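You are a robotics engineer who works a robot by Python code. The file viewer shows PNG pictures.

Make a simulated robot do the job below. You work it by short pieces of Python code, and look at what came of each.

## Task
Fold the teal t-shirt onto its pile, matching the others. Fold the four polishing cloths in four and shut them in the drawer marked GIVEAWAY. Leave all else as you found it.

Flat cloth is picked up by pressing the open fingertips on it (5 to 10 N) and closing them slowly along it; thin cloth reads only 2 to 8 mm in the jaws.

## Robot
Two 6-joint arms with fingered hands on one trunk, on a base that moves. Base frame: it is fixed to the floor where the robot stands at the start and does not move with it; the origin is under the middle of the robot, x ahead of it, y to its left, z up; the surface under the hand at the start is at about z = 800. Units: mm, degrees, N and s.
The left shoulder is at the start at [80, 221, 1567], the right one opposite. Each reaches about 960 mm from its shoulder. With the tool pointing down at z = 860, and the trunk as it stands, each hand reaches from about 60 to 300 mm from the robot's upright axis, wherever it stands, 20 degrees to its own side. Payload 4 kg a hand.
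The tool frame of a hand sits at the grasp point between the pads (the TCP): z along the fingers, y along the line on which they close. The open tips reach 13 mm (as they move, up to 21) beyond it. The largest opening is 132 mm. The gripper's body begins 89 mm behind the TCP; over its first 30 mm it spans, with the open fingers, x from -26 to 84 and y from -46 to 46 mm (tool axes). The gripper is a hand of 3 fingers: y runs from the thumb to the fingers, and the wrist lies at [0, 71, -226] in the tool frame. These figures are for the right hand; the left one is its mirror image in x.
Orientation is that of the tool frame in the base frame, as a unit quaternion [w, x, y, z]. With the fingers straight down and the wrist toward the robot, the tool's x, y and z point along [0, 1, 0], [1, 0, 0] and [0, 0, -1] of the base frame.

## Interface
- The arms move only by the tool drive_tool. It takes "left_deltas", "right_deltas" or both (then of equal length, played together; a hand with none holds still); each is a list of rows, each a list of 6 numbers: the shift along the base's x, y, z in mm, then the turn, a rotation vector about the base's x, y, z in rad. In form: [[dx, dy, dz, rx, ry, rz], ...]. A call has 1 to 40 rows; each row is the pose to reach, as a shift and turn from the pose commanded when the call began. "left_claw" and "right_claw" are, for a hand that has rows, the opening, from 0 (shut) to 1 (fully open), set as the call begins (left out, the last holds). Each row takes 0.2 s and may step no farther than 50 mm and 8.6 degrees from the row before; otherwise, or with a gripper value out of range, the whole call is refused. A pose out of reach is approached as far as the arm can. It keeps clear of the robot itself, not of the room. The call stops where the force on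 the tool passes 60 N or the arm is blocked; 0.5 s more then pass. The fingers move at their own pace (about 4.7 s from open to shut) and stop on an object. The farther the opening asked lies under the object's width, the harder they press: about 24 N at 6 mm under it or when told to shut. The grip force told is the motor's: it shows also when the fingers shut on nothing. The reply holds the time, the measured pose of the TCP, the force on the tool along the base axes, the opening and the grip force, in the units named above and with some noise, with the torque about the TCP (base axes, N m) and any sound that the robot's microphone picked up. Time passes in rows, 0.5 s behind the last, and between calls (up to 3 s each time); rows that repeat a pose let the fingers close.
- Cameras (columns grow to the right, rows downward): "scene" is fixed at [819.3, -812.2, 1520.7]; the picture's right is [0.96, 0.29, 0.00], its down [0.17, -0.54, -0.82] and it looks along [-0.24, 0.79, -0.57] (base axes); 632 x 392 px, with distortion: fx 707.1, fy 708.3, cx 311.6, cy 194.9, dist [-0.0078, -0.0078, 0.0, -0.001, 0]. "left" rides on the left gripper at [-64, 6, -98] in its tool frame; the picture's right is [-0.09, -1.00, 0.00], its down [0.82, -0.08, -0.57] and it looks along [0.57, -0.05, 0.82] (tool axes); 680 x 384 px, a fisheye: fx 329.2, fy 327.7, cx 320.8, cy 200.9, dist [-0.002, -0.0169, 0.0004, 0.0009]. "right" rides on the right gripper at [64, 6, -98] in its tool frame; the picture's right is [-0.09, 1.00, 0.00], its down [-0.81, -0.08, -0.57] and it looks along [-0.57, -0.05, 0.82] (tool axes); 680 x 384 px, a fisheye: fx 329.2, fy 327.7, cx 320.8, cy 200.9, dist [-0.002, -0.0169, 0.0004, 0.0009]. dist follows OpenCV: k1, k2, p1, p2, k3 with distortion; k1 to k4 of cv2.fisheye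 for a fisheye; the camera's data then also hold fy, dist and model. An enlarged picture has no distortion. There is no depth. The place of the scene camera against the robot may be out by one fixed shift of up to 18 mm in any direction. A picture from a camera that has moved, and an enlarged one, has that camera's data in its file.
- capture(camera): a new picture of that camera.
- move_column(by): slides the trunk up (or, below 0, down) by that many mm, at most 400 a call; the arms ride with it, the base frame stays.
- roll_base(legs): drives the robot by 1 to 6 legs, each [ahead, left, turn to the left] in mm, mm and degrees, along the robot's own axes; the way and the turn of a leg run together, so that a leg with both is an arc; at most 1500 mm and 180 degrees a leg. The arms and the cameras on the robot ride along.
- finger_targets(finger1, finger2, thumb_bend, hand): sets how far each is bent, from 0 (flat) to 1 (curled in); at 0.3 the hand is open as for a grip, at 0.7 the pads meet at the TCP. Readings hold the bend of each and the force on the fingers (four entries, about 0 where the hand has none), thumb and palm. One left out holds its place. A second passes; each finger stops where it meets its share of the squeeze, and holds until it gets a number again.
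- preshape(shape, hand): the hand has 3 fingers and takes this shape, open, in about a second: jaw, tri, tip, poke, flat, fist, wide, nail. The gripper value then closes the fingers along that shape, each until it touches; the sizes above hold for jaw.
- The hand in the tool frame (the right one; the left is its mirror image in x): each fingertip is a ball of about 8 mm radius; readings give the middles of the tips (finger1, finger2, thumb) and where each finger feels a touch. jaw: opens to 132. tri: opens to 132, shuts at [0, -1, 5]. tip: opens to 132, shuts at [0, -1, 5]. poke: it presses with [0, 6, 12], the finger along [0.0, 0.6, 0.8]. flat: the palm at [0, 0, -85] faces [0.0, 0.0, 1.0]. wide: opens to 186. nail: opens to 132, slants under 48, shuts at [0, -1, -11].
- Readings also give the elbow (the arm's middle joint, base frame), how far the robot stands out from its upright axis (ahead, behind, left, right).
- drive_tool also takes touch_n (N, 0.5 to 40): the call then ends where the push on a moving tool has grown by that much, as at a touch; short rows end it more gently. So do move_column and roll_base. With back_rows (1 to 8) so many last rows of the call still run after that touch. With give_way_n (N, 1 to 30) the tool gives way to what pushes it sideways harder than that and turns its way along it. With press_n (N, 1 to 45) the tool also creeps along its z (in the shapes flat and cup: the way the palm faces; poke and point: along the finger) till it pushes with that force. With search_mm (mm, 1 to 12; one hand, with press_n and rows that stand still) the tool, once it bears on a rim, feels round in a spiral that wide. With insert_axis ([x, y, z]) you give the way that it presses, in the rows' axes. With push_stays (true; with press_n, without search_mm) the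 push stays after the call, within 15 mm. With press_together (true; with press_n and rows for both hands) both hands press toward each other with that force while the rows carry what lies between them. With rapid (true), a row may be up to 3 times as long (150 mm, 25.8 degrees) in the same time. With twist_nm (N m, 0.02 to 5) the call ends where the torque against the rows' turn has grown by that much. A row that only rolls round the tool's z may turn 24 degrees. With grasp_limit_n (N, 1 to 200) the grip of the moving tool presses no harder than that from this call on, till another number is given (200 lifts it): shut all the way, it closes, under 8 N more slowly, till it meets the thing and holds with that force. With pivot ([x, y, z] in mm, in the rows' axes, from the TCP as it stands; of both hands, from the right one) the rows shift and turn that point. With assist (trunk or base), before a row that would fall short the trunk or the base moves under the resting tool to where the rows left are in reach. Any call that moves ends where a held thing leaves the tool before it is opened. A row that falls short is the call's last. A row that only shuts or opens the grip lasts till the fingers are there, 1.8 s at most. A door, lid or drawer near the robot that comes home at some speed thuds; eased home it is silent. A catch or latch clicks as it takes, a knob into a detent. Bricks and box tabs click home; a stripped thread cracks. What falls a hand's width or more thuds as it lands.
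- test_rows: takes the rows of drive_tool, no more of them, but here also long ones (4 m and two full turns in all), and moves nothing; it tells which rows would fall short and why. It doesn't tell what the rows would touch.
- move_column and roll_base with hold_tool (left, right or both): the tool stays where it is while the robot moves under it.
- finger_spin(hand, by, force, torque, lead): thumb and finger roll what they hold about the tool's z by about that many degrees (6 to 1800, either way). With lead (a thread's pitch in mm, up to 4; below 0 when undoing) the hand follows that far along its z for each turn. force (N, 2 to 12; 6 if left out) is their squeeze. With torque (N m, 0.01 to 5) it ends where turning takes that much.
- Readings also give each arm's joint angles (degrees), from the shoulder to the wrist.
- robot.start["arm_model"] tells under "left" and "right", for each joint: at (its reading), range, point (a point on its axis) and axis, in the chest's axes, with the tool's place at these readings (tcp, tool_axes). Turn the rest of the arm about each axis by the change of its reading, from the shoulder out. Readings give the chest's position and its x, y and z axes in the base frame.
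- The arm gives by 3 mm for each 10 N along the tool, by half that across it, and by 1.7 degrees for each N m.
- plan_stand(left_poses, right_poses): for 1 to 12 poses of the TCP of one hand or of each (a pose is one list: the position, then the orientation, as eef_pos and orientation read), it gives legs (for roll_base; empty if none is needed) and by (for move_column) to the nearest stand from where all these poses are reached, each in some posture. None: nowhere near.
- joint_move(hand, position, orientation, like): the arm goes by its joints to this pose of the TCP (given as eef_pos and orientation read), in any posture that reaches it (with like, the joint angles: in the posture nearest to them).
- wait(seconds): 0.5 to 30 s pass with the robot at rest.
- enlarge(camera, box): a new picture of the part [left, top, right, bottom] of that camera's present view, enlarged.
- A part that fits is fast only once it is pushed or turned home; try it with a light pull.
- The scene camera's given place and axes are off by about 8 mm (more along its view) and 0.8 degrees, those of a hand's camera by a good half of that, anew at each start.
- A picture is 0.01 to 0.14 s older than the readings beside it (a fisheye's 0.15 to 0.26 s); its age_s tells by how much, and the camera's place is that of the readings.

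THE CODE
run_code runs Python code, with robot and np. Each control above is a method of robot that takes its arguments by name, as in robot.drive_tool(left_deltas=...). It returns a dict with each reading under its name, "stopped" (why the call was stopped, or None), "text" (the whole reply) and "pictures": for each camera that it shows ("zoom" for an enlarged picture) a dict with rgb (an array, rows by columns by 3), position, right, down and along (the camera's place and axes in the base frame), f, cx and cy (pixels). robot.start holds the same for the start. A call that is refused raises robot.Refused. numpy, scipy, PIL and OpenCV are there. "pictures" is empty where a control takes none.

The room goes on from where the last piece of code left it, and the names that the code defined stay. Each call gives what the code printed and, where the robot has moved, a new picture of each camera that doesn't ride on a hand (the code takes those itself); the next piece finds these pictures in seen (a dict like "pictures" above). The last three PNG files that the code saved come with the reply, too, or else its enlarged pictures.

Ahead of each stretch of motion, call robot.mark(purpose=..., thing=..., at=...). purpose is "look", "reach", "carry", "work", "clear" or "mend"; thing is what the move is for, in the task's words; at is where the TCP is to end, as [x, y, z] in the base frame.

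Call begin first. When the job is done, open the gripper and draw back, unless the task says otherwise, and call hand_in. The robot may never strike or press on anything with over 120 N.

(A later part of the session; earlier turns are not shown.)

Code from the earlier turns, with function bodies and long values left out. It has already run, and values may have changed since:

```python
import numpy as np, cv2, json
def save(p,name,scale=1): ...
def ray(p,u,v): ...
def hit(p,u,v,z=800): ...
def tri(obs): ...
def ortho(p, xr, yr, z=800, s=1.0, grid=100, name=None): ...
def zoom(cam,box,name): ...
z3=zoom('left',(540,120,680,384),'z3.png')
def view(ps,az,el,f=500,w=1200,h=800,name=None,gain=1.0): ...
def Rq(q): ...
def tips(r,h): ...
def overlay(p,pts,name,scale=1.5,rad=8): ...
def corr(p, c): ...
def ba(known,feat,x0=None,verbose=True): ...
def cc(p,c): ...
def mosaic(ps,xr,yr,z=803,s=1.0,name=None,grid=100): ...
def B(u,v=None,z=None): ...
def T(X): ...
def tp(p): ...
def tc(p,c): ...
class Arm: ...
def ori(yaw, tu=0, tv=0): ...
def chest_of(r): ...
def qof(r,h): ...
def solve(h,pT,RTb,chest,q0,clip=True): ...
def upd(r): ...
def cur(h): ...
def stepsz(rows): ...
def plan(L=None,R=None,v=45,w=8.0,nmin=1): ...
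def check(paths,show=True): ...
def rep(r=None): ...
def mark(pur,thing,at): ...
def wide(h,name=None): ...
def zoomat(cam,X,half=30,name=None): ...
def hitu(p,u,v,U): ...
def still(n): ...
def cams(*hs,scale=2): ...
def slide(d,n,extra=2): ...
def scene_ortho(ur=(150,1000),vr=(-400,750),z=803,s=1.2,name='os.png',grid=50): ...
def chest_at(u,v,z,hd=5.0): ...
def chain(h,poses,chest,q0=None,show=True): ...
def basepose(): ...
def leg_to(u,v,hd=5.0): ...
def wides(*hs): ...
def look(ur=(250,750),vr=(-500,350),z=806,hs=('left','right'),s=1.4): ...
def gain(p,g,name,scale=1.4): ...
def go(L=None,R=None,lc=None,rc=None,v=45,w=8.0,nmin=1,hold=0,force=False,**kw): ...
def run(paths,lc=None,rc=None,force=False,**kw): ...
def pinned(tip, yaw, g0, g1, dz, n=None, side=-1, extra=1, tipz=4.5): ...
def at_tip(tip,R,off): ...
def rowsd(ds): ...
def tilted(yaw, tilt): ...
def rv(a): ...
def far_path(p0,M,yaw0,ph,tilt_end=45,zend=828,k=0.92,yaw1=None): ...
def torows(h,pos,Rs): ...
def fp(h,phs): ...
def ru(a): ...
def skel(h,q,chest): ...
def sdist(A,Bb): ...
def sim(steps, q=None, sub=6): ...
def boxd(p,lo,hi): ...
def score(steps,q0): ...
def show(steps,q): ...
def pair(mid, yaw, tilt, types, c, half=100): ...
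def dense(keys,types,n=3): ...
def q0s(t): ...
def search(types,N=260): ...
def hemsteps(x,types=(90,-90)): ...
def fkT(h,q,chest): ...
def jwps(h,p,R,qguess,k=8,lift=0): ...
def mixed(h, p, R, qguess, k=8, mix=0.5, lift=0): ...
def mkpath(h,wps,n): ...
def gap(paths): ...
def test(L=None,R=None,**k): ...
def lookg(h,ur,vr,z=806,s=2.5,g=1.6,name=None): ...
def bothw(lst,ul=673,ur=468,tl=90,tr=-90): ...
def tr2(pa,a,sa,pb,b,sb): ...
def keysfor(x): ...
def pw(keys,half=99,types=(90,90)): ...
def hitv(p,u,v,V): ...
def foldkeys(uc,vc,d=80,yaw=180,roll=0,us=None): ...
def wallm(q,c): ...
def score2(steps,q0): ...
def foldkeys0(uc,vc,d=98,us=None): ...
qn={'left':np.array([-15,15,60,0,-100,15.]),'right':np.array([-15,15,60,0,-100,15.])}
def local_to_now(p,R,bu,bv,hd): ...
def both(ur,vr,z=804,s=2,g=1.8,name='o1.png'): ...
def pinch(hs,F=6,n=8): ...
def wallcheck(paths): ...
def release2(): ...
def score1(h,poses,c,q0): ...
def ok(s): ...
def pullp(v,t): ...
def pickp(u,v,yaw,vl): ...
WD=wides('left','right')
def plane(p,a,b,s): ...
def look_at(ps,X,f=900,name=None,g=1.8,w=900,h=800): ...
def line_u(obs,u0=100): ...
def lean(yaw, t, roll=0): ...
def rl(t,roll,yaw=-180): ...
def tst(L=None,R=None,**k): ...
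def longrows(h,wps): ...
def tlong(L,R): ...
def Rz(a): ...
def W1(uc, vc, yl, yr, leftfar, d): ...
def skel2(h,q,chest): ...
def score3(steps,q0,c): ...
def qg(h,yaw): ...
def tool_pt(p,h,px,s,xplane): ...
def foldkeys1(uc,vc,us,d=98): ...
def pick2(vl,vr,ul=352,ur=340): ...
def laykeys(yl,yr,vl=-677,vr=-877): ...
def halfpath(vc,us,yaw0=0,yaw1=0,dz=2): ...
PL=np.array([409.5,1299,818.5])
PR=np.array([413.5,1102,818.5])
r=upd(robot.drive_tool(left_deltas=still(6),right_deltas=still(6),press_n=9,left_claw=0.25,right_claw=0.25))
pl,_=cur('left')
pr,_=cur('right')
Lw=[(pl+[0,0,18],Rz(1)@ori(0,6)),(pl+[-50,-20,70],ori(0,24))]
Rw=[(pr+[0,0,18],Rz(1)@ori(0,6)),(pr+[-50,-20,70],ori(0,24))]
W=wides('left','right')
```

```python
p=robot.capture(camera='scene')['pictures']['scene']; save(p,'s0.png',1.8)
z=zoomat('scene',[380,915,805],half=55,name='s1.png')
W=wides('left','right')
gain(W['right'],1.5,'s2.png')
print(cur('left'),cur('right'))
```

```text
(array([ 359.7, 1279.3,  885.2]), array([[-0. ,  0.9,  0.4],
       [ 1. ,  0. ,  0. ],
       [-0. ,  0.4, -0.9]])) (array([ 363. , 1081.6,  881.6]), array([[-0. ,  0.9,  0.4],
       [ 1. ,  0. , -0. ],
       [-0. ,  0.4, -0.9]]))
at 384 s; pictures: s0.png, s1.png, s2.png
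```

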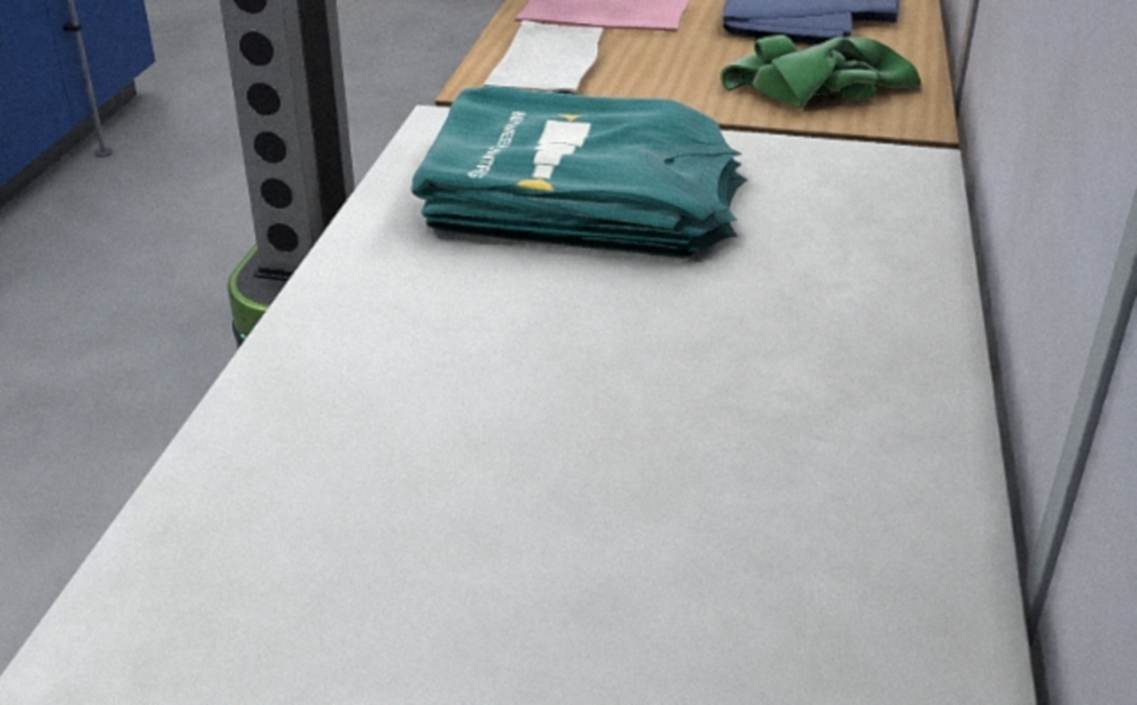

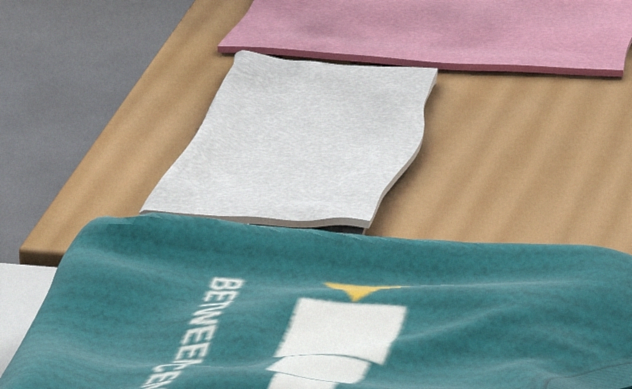

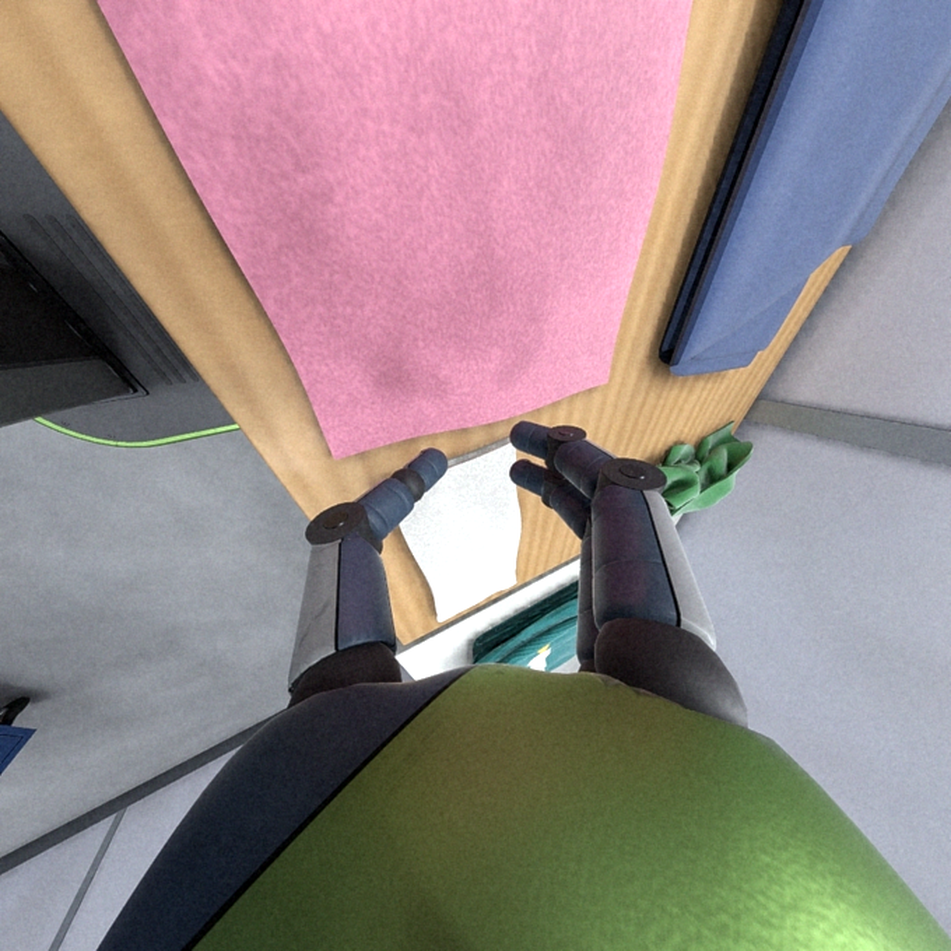

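```python
z=zoomat('scene',[440,880,805],half=28,name='s1.png')
print(z['rgb'].shape)
gain(z,1.1,'s1.png',2)
z2=zoomat('right',[420,930,805],half=60); gain(z2,1.0,'s2.png',1.6)
z3=zoomat('left',[420,930,805],half=60); gain(z3,1.0,'s3.png',1.6)
```

```text
(389, 632, 3)
Traceback (most recent call last):
  File "code175", line 5, in <module>
    z3=zoomat('left',[420,930,805],half=60); gain(z3,1.0,'s3.png',1.6)
  File "code18", line 7, in zoomat
    z=robot.enlarge(camera=cam,box=box)['pictures']['zoom']
      ~~~~~~~~~~~~~^^^^^^^^^^^^^^^^^^^^
Refused: -9940 is not a number from 0 to 680
at 384 s; pictures: s1.png, s2.png
```

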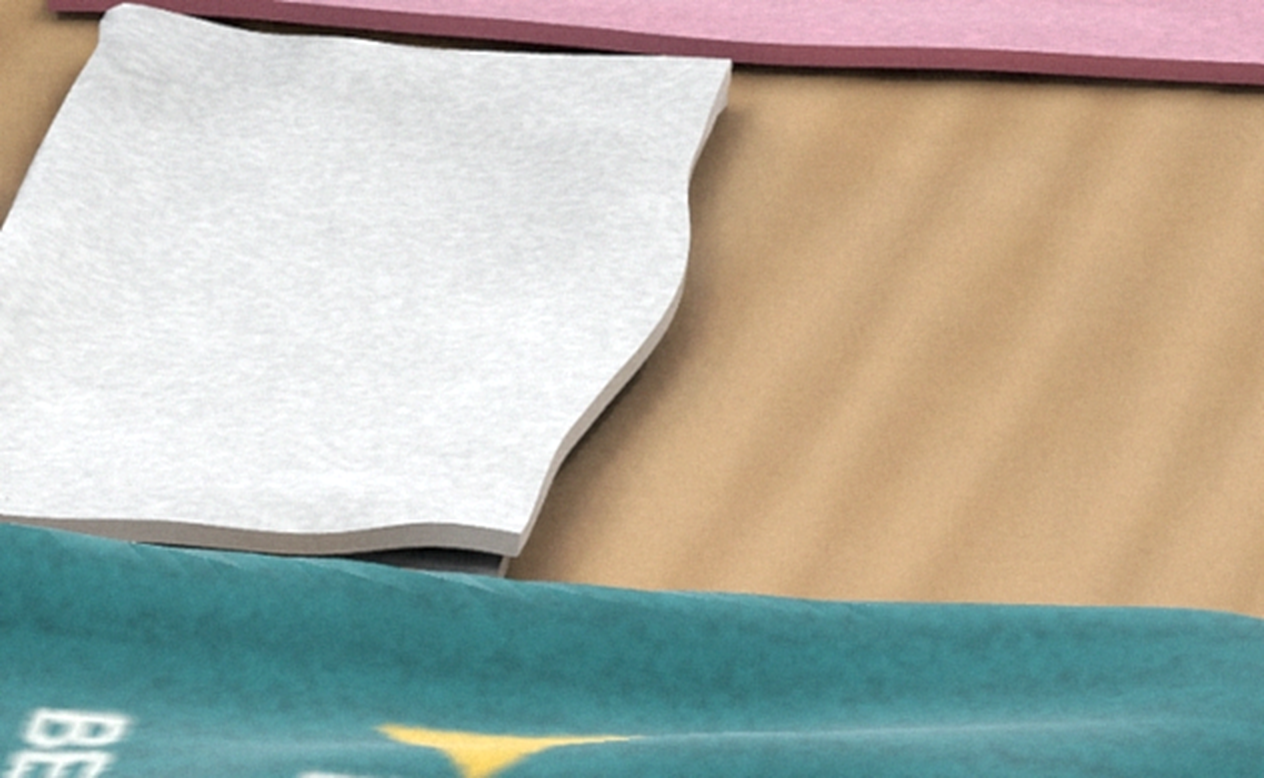

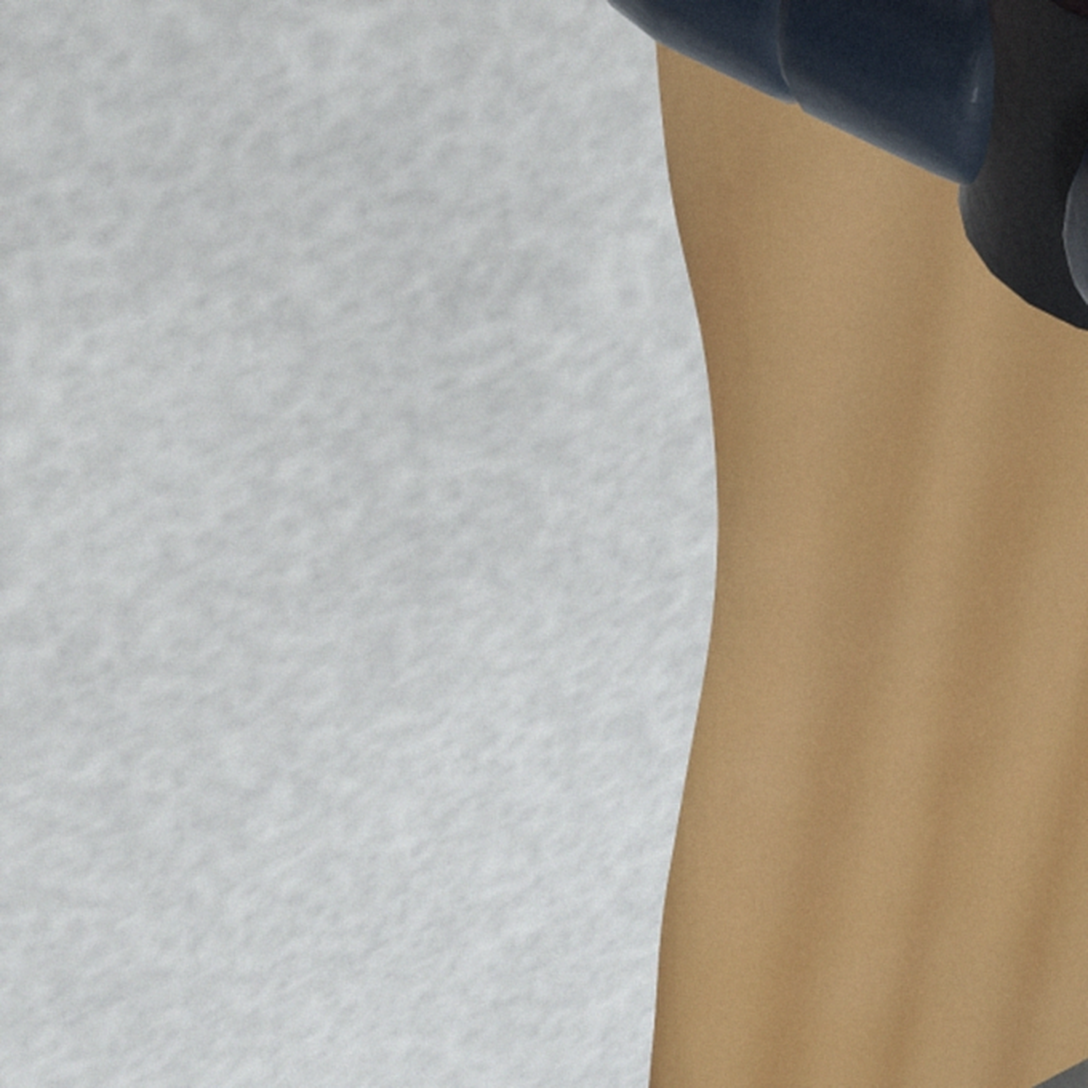

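```python
Wd,F=lookg('right',(230,560),(740,1090),z=811,s=2.6,g=1.0,name='o1.png')
zs=tc(zoomat('scene',[380,915,805],half=40),'scene')
ortho(zs,(230,560),(740,1090),z=811,s=2.6,grid=50,name='o2.png')
print(zs['position'],Wd['position'])
```

```text
[ 741.8 -870.9 1519.3] [ 325.7 1145.2  976.2]
at 384 s; pictures: o1.png, o2.png
```

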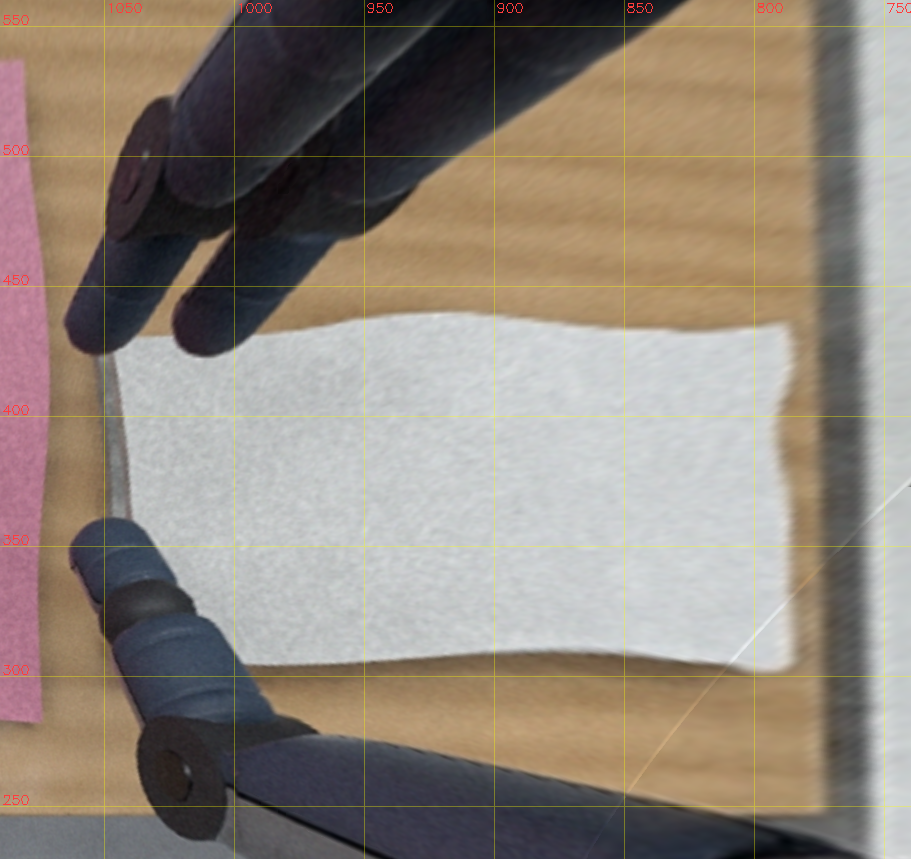

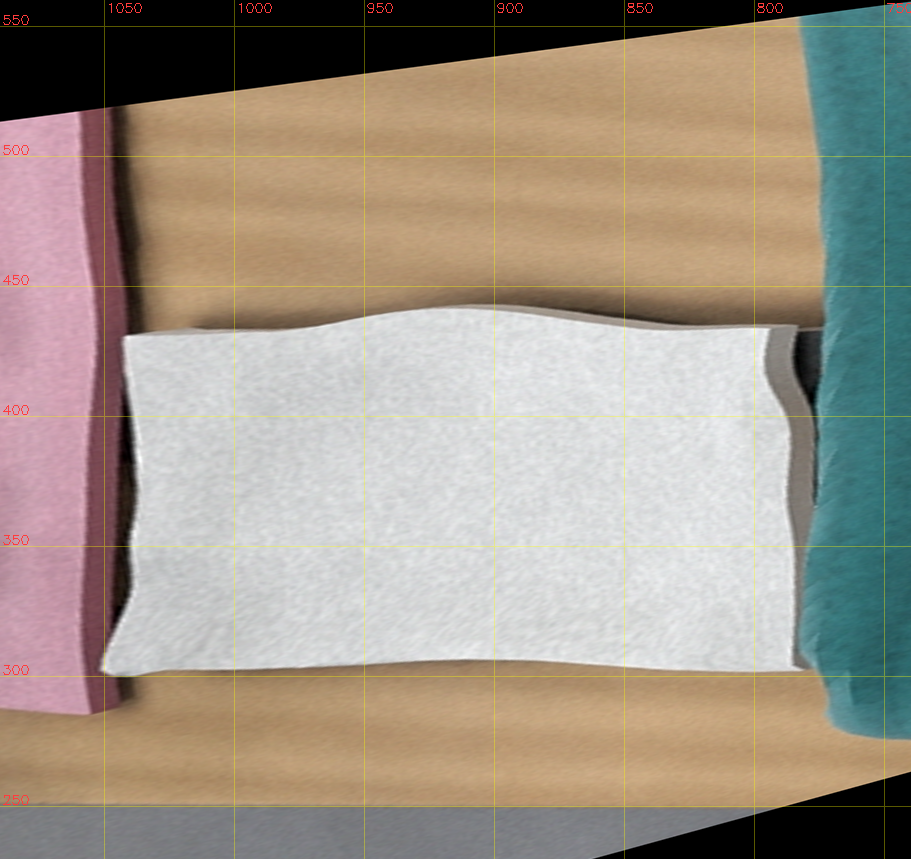

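```python
rep()
```

```text
t 384.2 stopped None base [-165.8, 1200.3, 4.7] chest [-161.8, 1201.9, 1515.6]
  left [ 359.7 1279.3  885.2] y ['0.91', '0.00', '0.41'] z ['0.41', '0.00', '-0.91'] F [0.1, 0.3, 1.2] gap 32.2 grip 0.0 q [ -26.   -6.   99.    7. -107.   28.]
  right [ 363.  1081.6  881.6] y ['0.91', '0.00', '0.40'] z ['0.40', '-0.00', '-0.91'] F [-0.1, -0.6, -0.2] gap 32.9 grip 0.1 q [ -16.   -8.  101.    5. -108.   17.]
at 384 s; pictures: none, as the robot has not moved
```

```python
def steps_for(c,K,vl=1012,vr=814):
    return [(c,(np.array([u,vl,z]),ori(0,t)),(np.array([u,vr,z]),ori(0,t))) for u,z,t in K]
K=[(420,817,0),(415,850,18),(370,910,35),(305,960,50),(250,1020,65),(220,1065,75),(300,1020,62),(400,940,35),(470,870,15),(520,817,5)]
for bu,cz in((-62,1515),(-62,1585),(-150,1585),(-150,1515)):
    print(bu,cz); show(steps_for(chest_at(bu,913,cz),K),qn)
```

```text
-62 1515
[ 420 1012  817] gap 20 | l [ -14   23   49   10 -111   15] e0 m4 el[ 249  176 -331] | r [ -14   23   49   10 -111   15] e0 m4 el[ 249 -177 -331]
[ 415 1012  850] gap 20 | l [ -17    6   80    7 -107   18] e0 m8 el[ 150  198 -368] | r [ -17    6   80    7 -107   18] e0 m8 el[ 151 -198 -368]
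[ 370 1012  910] gap 20 | l [ -23  -11  106    2 -100   23] e0 m15 el[  44  234 -375] | r [ -23  -11  106    2 -100   23] e0 m15 el[  44 -235 -375]
[ 305 1012  960] gap 20 | l [-37 -28 123  -6 -87  37] e0 m24 el[ -37  304 -350] | r [-37 -28 123  -6 -87  37] e0 m24 el[ -36 -304 -350]
[ 250 1012 1020] gap 20 | l [-63 -39 132 -22 -82  64] e0 m15 el[ -18  405 -315] | r [-63 -39 132 -22 -82  64] e0 m15 el[ -18 -406 -315]
[ 220 1012 1065] gap 20 | l [-87 -42 135 -35 -91  86] e0 m12 el[  63  442 -304] | r [-87 -42 135 -35 -91  86] e0 m12 el[  63 -442 -305]
[ 300 1012 1020] gap 20 | l [-45 -33 131 -15 -82  45] e0 m16 el[ -46  344 -335] | r [-45 -33 131 -15 -82  45] e0 m16 el[ -46 -344 -335]
[ 400 1012  940] gap 20 | l [ -21   -7  107    2 -105   22] e0 m10 el[  71  223 -376] | r [ -21   -7  107    2 -105   22] e0 m10 el[  71 -223 -376]
[ 470 1012  870] gap 20 | l [ -15   17   69    7 -110   16] e0 m5 el[ 214  185 -348] | r [ -15   17   69    7 -110   16] e0 m5 el[ 214 -185 -348]
[ 520 1012  817] gap 26 | l [-12  46   9   7 -89  10] e19 m7 el[ 364  157 -232] | r [-12  46   9   7 -89  10] e19 m7 el[ 365 -158 -232]
-62 1585
[ 420 1012  817] gap 26 | l [-14  42   0   9 -81  10] e12 m-2 el[ 346  152 -252] | r [-14  42   0   9 -81  10] e12 m-2 el[ 346 -152 -252]
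[ 415 1012  850] gap 20 | l [-17  58 -39  10 -41   8] e0 m-41 el[ 399  122 -163] | r [-17  58 -39  10 -41   8] e0 m-41 el[ 399 -122 -164]
[ 370 1012  910] gap 18 | l [-23  67 -69  37  -3 -14] e0 m-71 el[ 406   79 -109] | r [-23  67 -69  37  -3 -14] e0 m-71 el[ 406  -79 -109]
[ 305 1012  960] gap -126 | l [-37  66 -86  12  29  25] e0 m-88 el[ 362    7 -118] | r [-37  66 -86  12  29  26] e0 m-88 el[ 362   -7 -117]
[ 250 1012 1020] gap -126 | l [-63  63 -95  30  48  40] e0 m-97 el[ 233  -93 -136] | r [-63  63 -95  30  48  40] e0 m-97 el[ 233   93 -136]
[ 220 1012 1065] gap -135 | l [-87  63 -98  49  49  50] e0 m-100 el[  93 -130 -137] | r [-87  63 -98  49  49  50] e0 m-100 el[  94  130 -136]
[ 300 1012 1020] gap -126 | l [-45  67 -94  22  45  27] e0 m-96 el[ 328  -36 -109] | r [-45  67 -94  22  45  27] e0 m-96 el[ 328   36 -109]
[ 400 1012  940] gap 20 | l [-21  72 -71  18  -6   4] e0 m-73 el[419  88 -77] | r [-21  72 -71  18  -6   4] e0 m-73 el[419 -88 -77]
[ 470 1012  870] gap 20 | l [-15  58 -27   7 -56   9] e0 m-29 el[ 401  135 -167] | r [-15  58 -27   7 -56   9] e0 m-29 el[ 401 -136 -167]
[ 520 1012  817] gap 42 | l [-12  45   3   7 -81   9] e60 m1 el[ 360  158 -238] | r [-12  45   3   7 -81   9] e60 m1 el[ 360 -159 -238]
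-150 1585
[ 420 1012  817] gap 45 | l [-12  46   0   7 -84   9] e66 m-2 el[ 366  158 -230] | r [-12  46   0   7 -84   9] e66 m-2 el[ 366 -158 -230]
[ 415 1012  850] gap 20 | l [-14  50  -9   6 -62  10] e0 m-11 el[ 376  145 -213] | r [-14  49  -9   6 -62  10] e0 m-11 el[ 376 -146 -213]
[ 370 1012  910] gap 20 | l [-18  67 -56   6 -16  13] e0 m-58 el[ 418  109 -107] | r [-18  67 -56   6 -17  13] e0 m-58 el[ 418 -109 -107]
[ 305 1012  960] gap -17 | l [-26  70 -78  14  17  12] e0 m-80 el[403  62 -92] | r [-26  70 -78  14  17  12] e0 m-80 el[403 -62 -92]
[ 250 1012 1020] gap -128 | l [-39  68 -91  22  45  21] e0 m-93 el[ 355   -8 -105] | r [-39  68 -91  22  45  21] e0 m-93 el[ 355    8 -105]
[ 220 1012 1065] gap -129 | l [-52  66 -96  32  58  28] e0 m-98 el[ 294  -63 -116] | r [-52  66 -96  32  58  28] e0 m-98 el[ 294   63 -116]
[ 300 1012 1020] gap -71 | l [-30  72 -88  19  36  13] e0 m-90 el[393  34 -77] | r [-30  72 -88  19  36  13] e0 m-90 el[393 -34 -77]
[ 400 1012  940] gap 20 | l [-17  72 -57   4 -20  13] e0 m-59 el[427 114 -80] | r [-17  72 -57   4 -20  13] e0 m-59 el[ 427 -114  -80]
[ 470 1012  870] gap 29 | l [-12  49   0   5 -74  10] e21 m-2 el[ 377  154 -214] | r [-12  49   0   5 -74  10] e21 m-2 el[ 377 -154 -214]
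[ 520 1012  817] gap 60 | l [-11  50   0   5 -81   8] e116 m-2 el[ 381  163 -211] | r [-11  50   0   5 -81   8] e116 m-2 el[ 381 -163 -211]
-150 1515
[ 420 1012  817] gap 31 | l [-12  50   0   8 -89   9] e24 m-2 el[ 382  155 -208] | r [-12  50   0   8 -89   9] e24 m-2 el[ 382 -155 -208]
[ 415 1012  850] gap 20 | l [-14  66 -35   7 -53   9] e0 m-37 el[ 422  134 -116] | r [-14  66 -35   7 -53   9] e0 m-37 el[ 422 -134 -116]
[ 370 1012  910] gap 20 | l [-18  79 -69   7 -14  12] e0 m-71 el[431 104 -36] | r [-18  78 -69   7 -14  12] e0 m-71 el[ 431 -104  -36]
[ 305 1012  960] gap -26 | l [-26  80 -90  13  19  13] e0 m-92 el[413  57 -25] | r [-26  80 -90  13  19  13] e0 m-92 el[413 -57 -25]
[ 250 1012 1020] gap -128 | l [ -39   78 -103   21   47   22] e0 m-105 el[365 -16 -43] | r [ -39   78 -103   21   47   22] e0 m-105 el[365  16 -43]
[ 220 1012 1065] gap -128 | l [ -52   75 -108   31   60   30] e0 m-110 el[303 -74 -57] | r [ -52   75 -108   31   60   30] e0 m-110 el[303  73 -57]
[ 300 1012 1020] gap -79 | l [-30  82 -99  18  37  14] e0 m-101 el[400  30 -10] | r [-30  82 -99  18  37  14] e0 m-101 el[400 -30 -10]
[ 400 1012  940] gap 20 | l [-17  83 -69   5 -19  12] e0 m-71 el[435 112  -8] | r [-17  83 -69   5 -19  12] e0 m-71 el[ 435 -112   -8]
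[ 470 1012  870] gap 20 | l [-12  61 -15   6 -71   9] e0 m-17 el[ 414  146 -144] | r [-12  61 -15   6 -71   9] e0 m-17 el[ 414 -146 -145]
[ 520 1012  817] gap 47 | l [-11  47  15   6 -93   9] e79 m13 el[ 371  165 -226] | r [-11  47  15   6 -94   9] e79 m13 el[ 371 -165 -226]
at 384 s; pictures: none, as the robot has not moved
```

```python
mark('mend','white cloth that is not part of the job',(420,1012,835))
r=upd(robot.roll_base(legs=[leg_to(-60,913,5)])); rep(r); print(basepose())
go([((419,1012,836),ori(0,2))],[((422,815,836),ori(0,2))],lc=0.25,rc=0.25,v=25)
Wl=lookg('left',(330,500),(940,1090),z=810,s=5,g=1.0,name='o1.png')
Wr=lookg('right',(330,500),(740,890),z=810,s=5,g=1.0,name='o2.png')
z=zoomat('scene',[420,830,815],half=26); gain(z,1.1,'s1.png',2)
```

```text
t 386.4 stopped None base [-136.6, 910.7, 4.9] chest [-136.7, 912.3, 1515.6]
  left [359.4 986.6 885.2] y ['0.91', '0.00', '0.41'] z ['0.41', '-0.00', '-0.91'] F [-0.2, -0.4, 1.2] gap 32.2 grip 0.0 q [ -26.   -6.   99.    7. -107.   28.]
  right [362.6 789.  882.1] y ['0.92', '0.00', '0.40'] z ['0.40', '-0.00', '-0.92'] F [-0.7, -0.8, 0.2] gap 32.9 grip 0.0 q [ -16.   -8.  101.    5. -108.   17.]
(array([-56.7, 919.1]), 4.9)
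t 388.2 stopped None base [-136.6, 910.4, 4.9] chest [-134.9, 908.6, 1515.6]
  left [ 418.6 1009.9  836.2] y ['1.00', '0.00', '0.04'] z ['0.04', '-0.00', '-1.00'] F [0.1, 0.0, 0.3] gap 32.2 grip 0.0 q [ -15.   17.   62.   10. -115.   17.]
  right [421.5 812.9 835.7] y ['1.00', '0.00', '0.04'] z ['0.04', '0.00', '-1.00'] F [-0.3, -0.4, 0.3] gap 32.7 grip 0.0 q [ -14.   17.   62.   10. -115.   15.]
at 388 s; pictures: scene, o1.png, o2.png, s1.png
```

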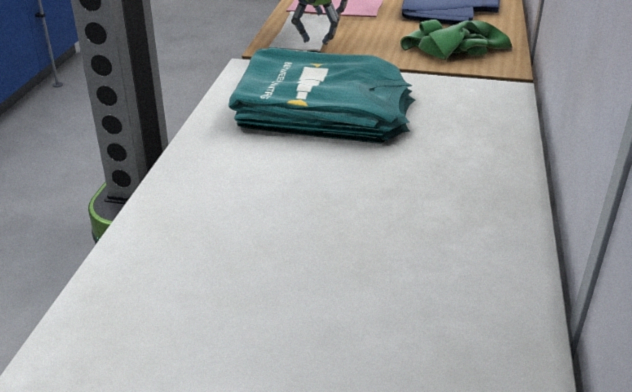

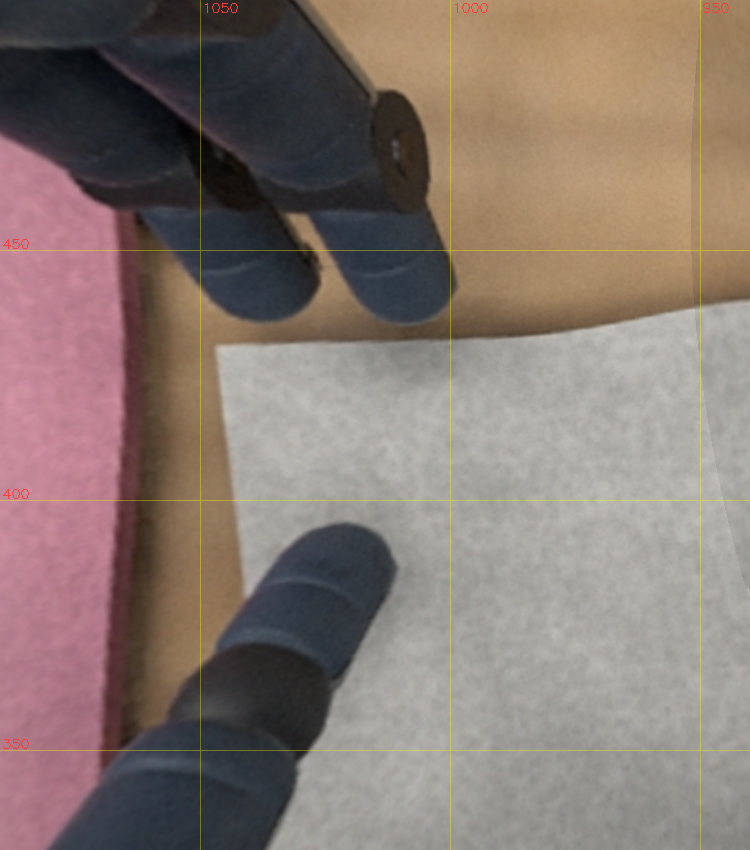

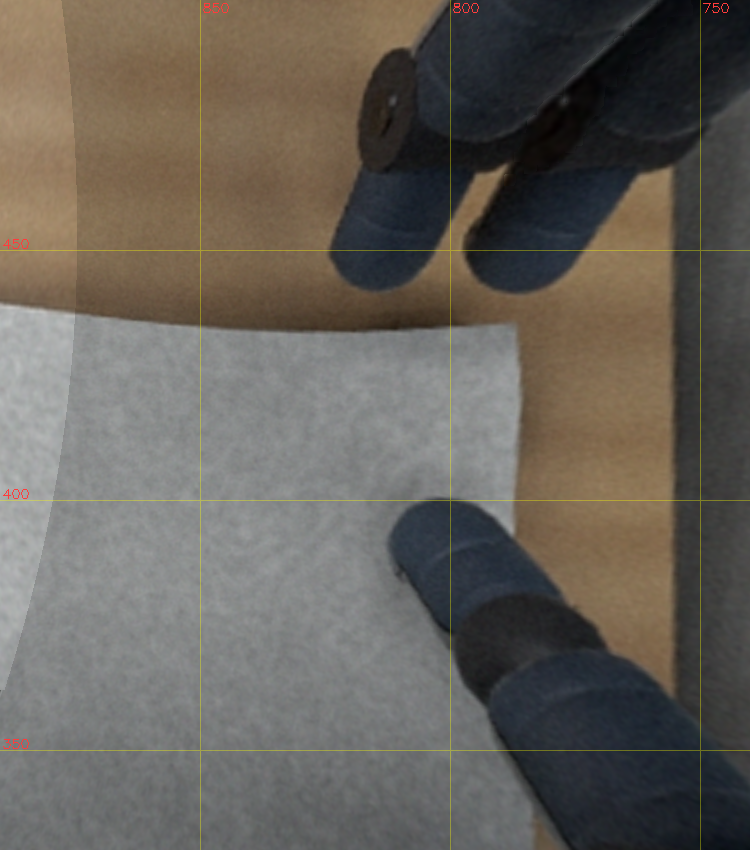

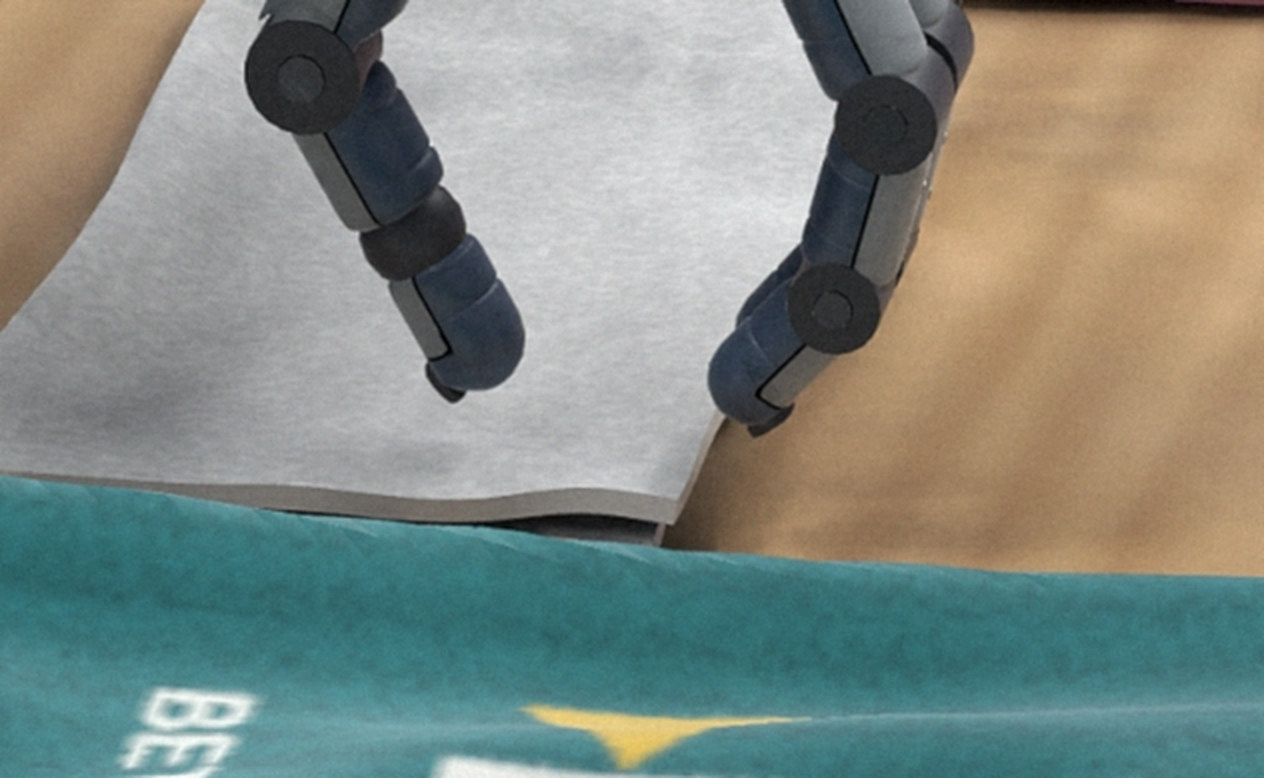

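```python
mark('mend','white cloth that is not part of the job',(418,1010,818))
go([((418,1009,820),ori(0,3.5))],[((420,813,820),ori(0,3.5))],v=8)
r=upd(robot.drive_tool(left_deltas=still(4),right_deltas=still(4),press_n=3.5)); rep(r)
for h in('left','right'): print(h,T(tips(r,h)).round(1).tolist(),[ (k,r[k]) for k in r if k.startswith(h) and ('touch' in k or 'finger_force' in k or 'forces' in k)])
z=zoomat('scene',[420,830,815],half=26); gain(z,1.1,'s1.png',2)
gain(zoomat('left',[425,1009,808],half=70),1.0,'s2.png',1.2); gain(zoomat('right',[425,813,808],half=70),1.0,'s3.png',1.2)
```

```text
t 389.4 stopped None base [-136.6, 910.4, 4.9] chest [-135.4, 908.8, 1515.8]
  left [ 418.2 1009.2  820.7] y ['1.00', '0.00', '0.06'] z ['0.06', '0.00', '-1.00'] F [0.0, 0.9, 3.1] gap 32.2 grip 0.1 q [ -16.   17.   59.   10. -112.   17.]
  right [420.6 812.9 821.3] y ['1.00', '0.00', '0.05'] z ['0.05', '-0.00', '-1.00'] F [-0.2, -0.4, 3.9] gap 32.5 grip 0.1 q [ -15.   17.   59.    9. -112.   15.]
t 390.6 stopped None base [-136.6, 910.4, 4.9] chest [-135.2, 908.8, 1515.6]
  left [ 418.7 1009.3  821. ] y ['1.00', '0.00', '0.05'] z ['0.05', '0.01', '-1.00'] F [0.0, 1.1, 4.1] gap 31.3 grip 0.0 q [ -16.   17.   59.   10. -112.   17.]
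  right [420.4 812.8 821.4] y ['1.00', '0.00', '0.06'] z ['0.06', '-0.00', '-1.00'] F [-0.5, -0.2, 3.2] gap 33.3 grip 0.1 q [ -15.   17.   59.    9. -112.   15.]
left [[443.3, 996.5, 816.2], [443.0, 1021.3, 817.3], [393.9, 1008.3, 816.6]] [('left_finger forces', [0.0, 0.0, 0.0, 0.1, 0.1, 0.0])]
right [[445.7, 824.5, 816.7], [445.4, 800.6, 817.6], [395.4, 812.4, 816.1]] [('right_finger forces', [0.0, 0.0, 0.0, 0.0, 0.0, 0.0])]
at 391 s; pictures: scene, s1.png, s2.png, s3.png
```

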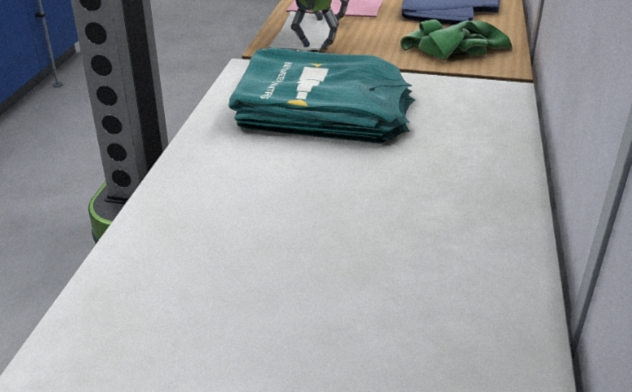

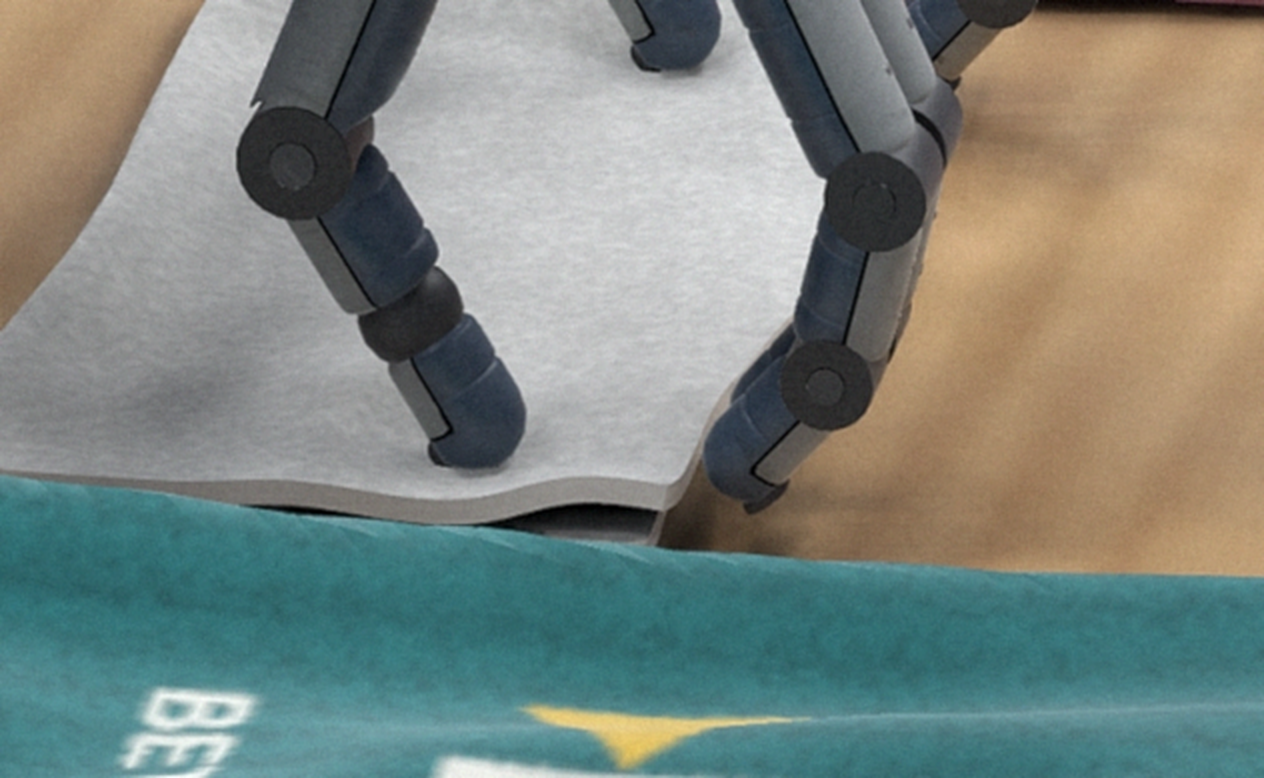

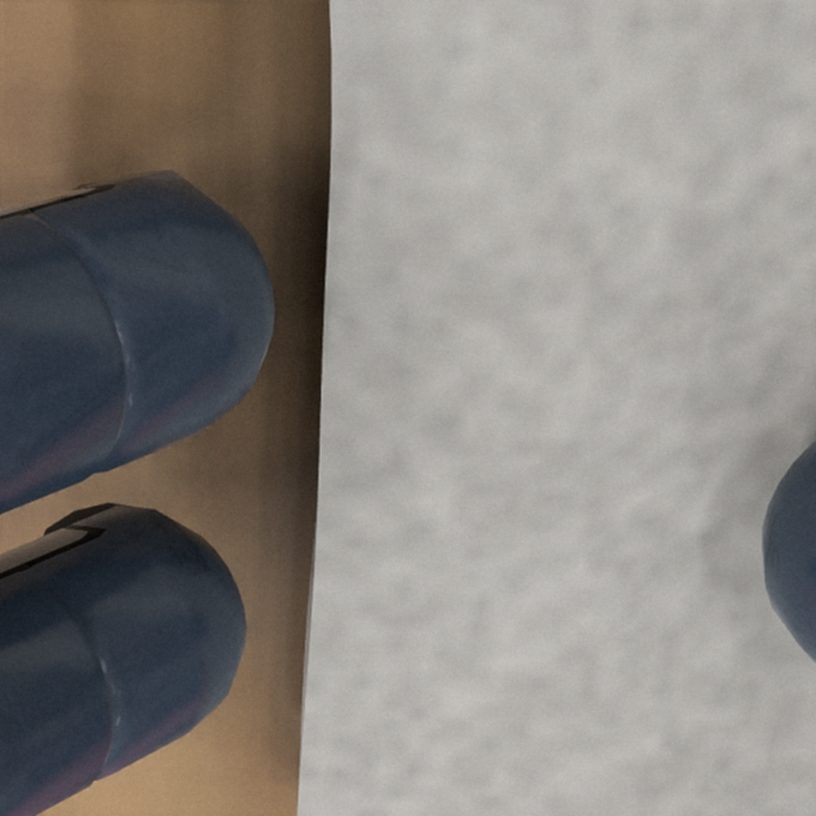

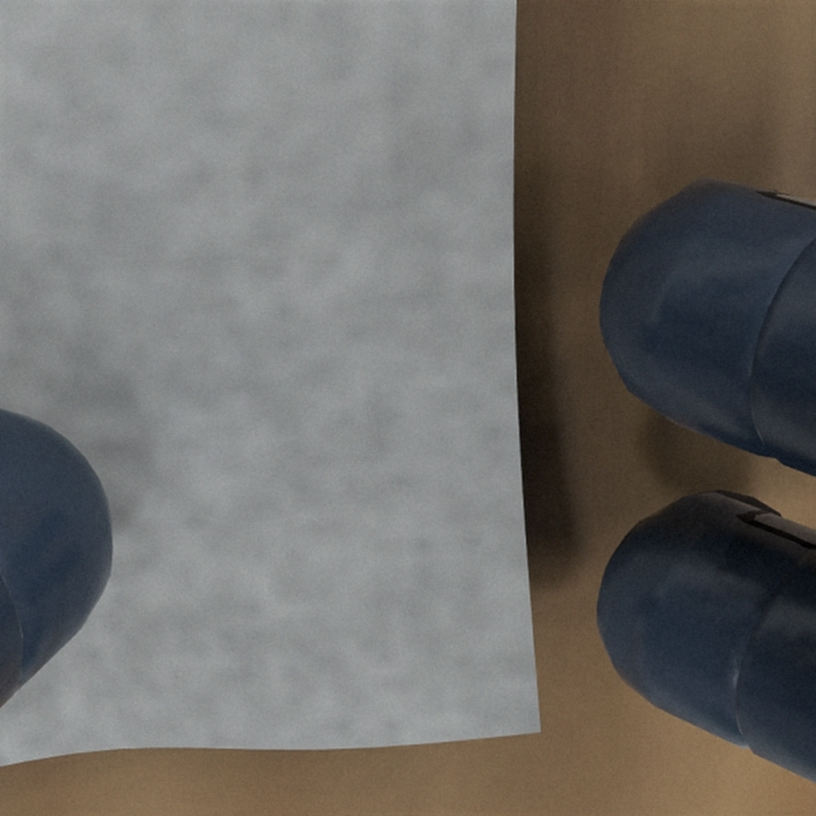

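```python
mark('mend','white cloth that is not part of the job',(410,1010,821))
rows=slide([-9,0,0],3,2)
r=upd(robot.drive_tool(left_deltas=rows,right_deltas=rows,left_claw=0.11,right_claw=0.11)); rep(r)
for h in('left','right'): print(h,T(tips(r,h)).round(1).tolist())
z=zoomat('scene',[420,830,815],half=26); gain(z,1.1,'s1.png',2)
gain(zoomat('left',[415,1009,808],half=90),1.0,'s2.png',1.2); gain(zoomat('right',[415,813,808],half=90),1.0,'s3.png',1.2)
```

```text
t 392.2 stopped None base [-136.6, 910.4, 4.9] chest [-135.1, 908.6, 1515.7]
  left [ 409.8 1008.7  820. ] y ['1.00', '0.00', '0.06'] z ['0.06', '0.00', '-1.00'] F [0.7, -0.6, 2.8] gap 10.0 grip 2.3 q [ -16.   16.   61.   10. -112.   17.]
  right [411.5 812.6 820.8] y ['1.00', '0.00', '0.06'] z ['0.06', '-0.00', '-1.00'] F [0.3, 0.0, 0.8] gap 13.9 grip 6.2 q [ -15.   15.   62.    9. -112.   16.]
left [[418.2, 997.4, 816.0], [420.9, 1019.9, 816.8], [399.6, 1008.4, 817.6]]
right [[420.2, 824.6, 818.6], [421.4, 800.1, 818.6], [402.8, 813.0, 819.1]]
at 392 s; pictures: scene, s1.png, s2.png, s3.png
```

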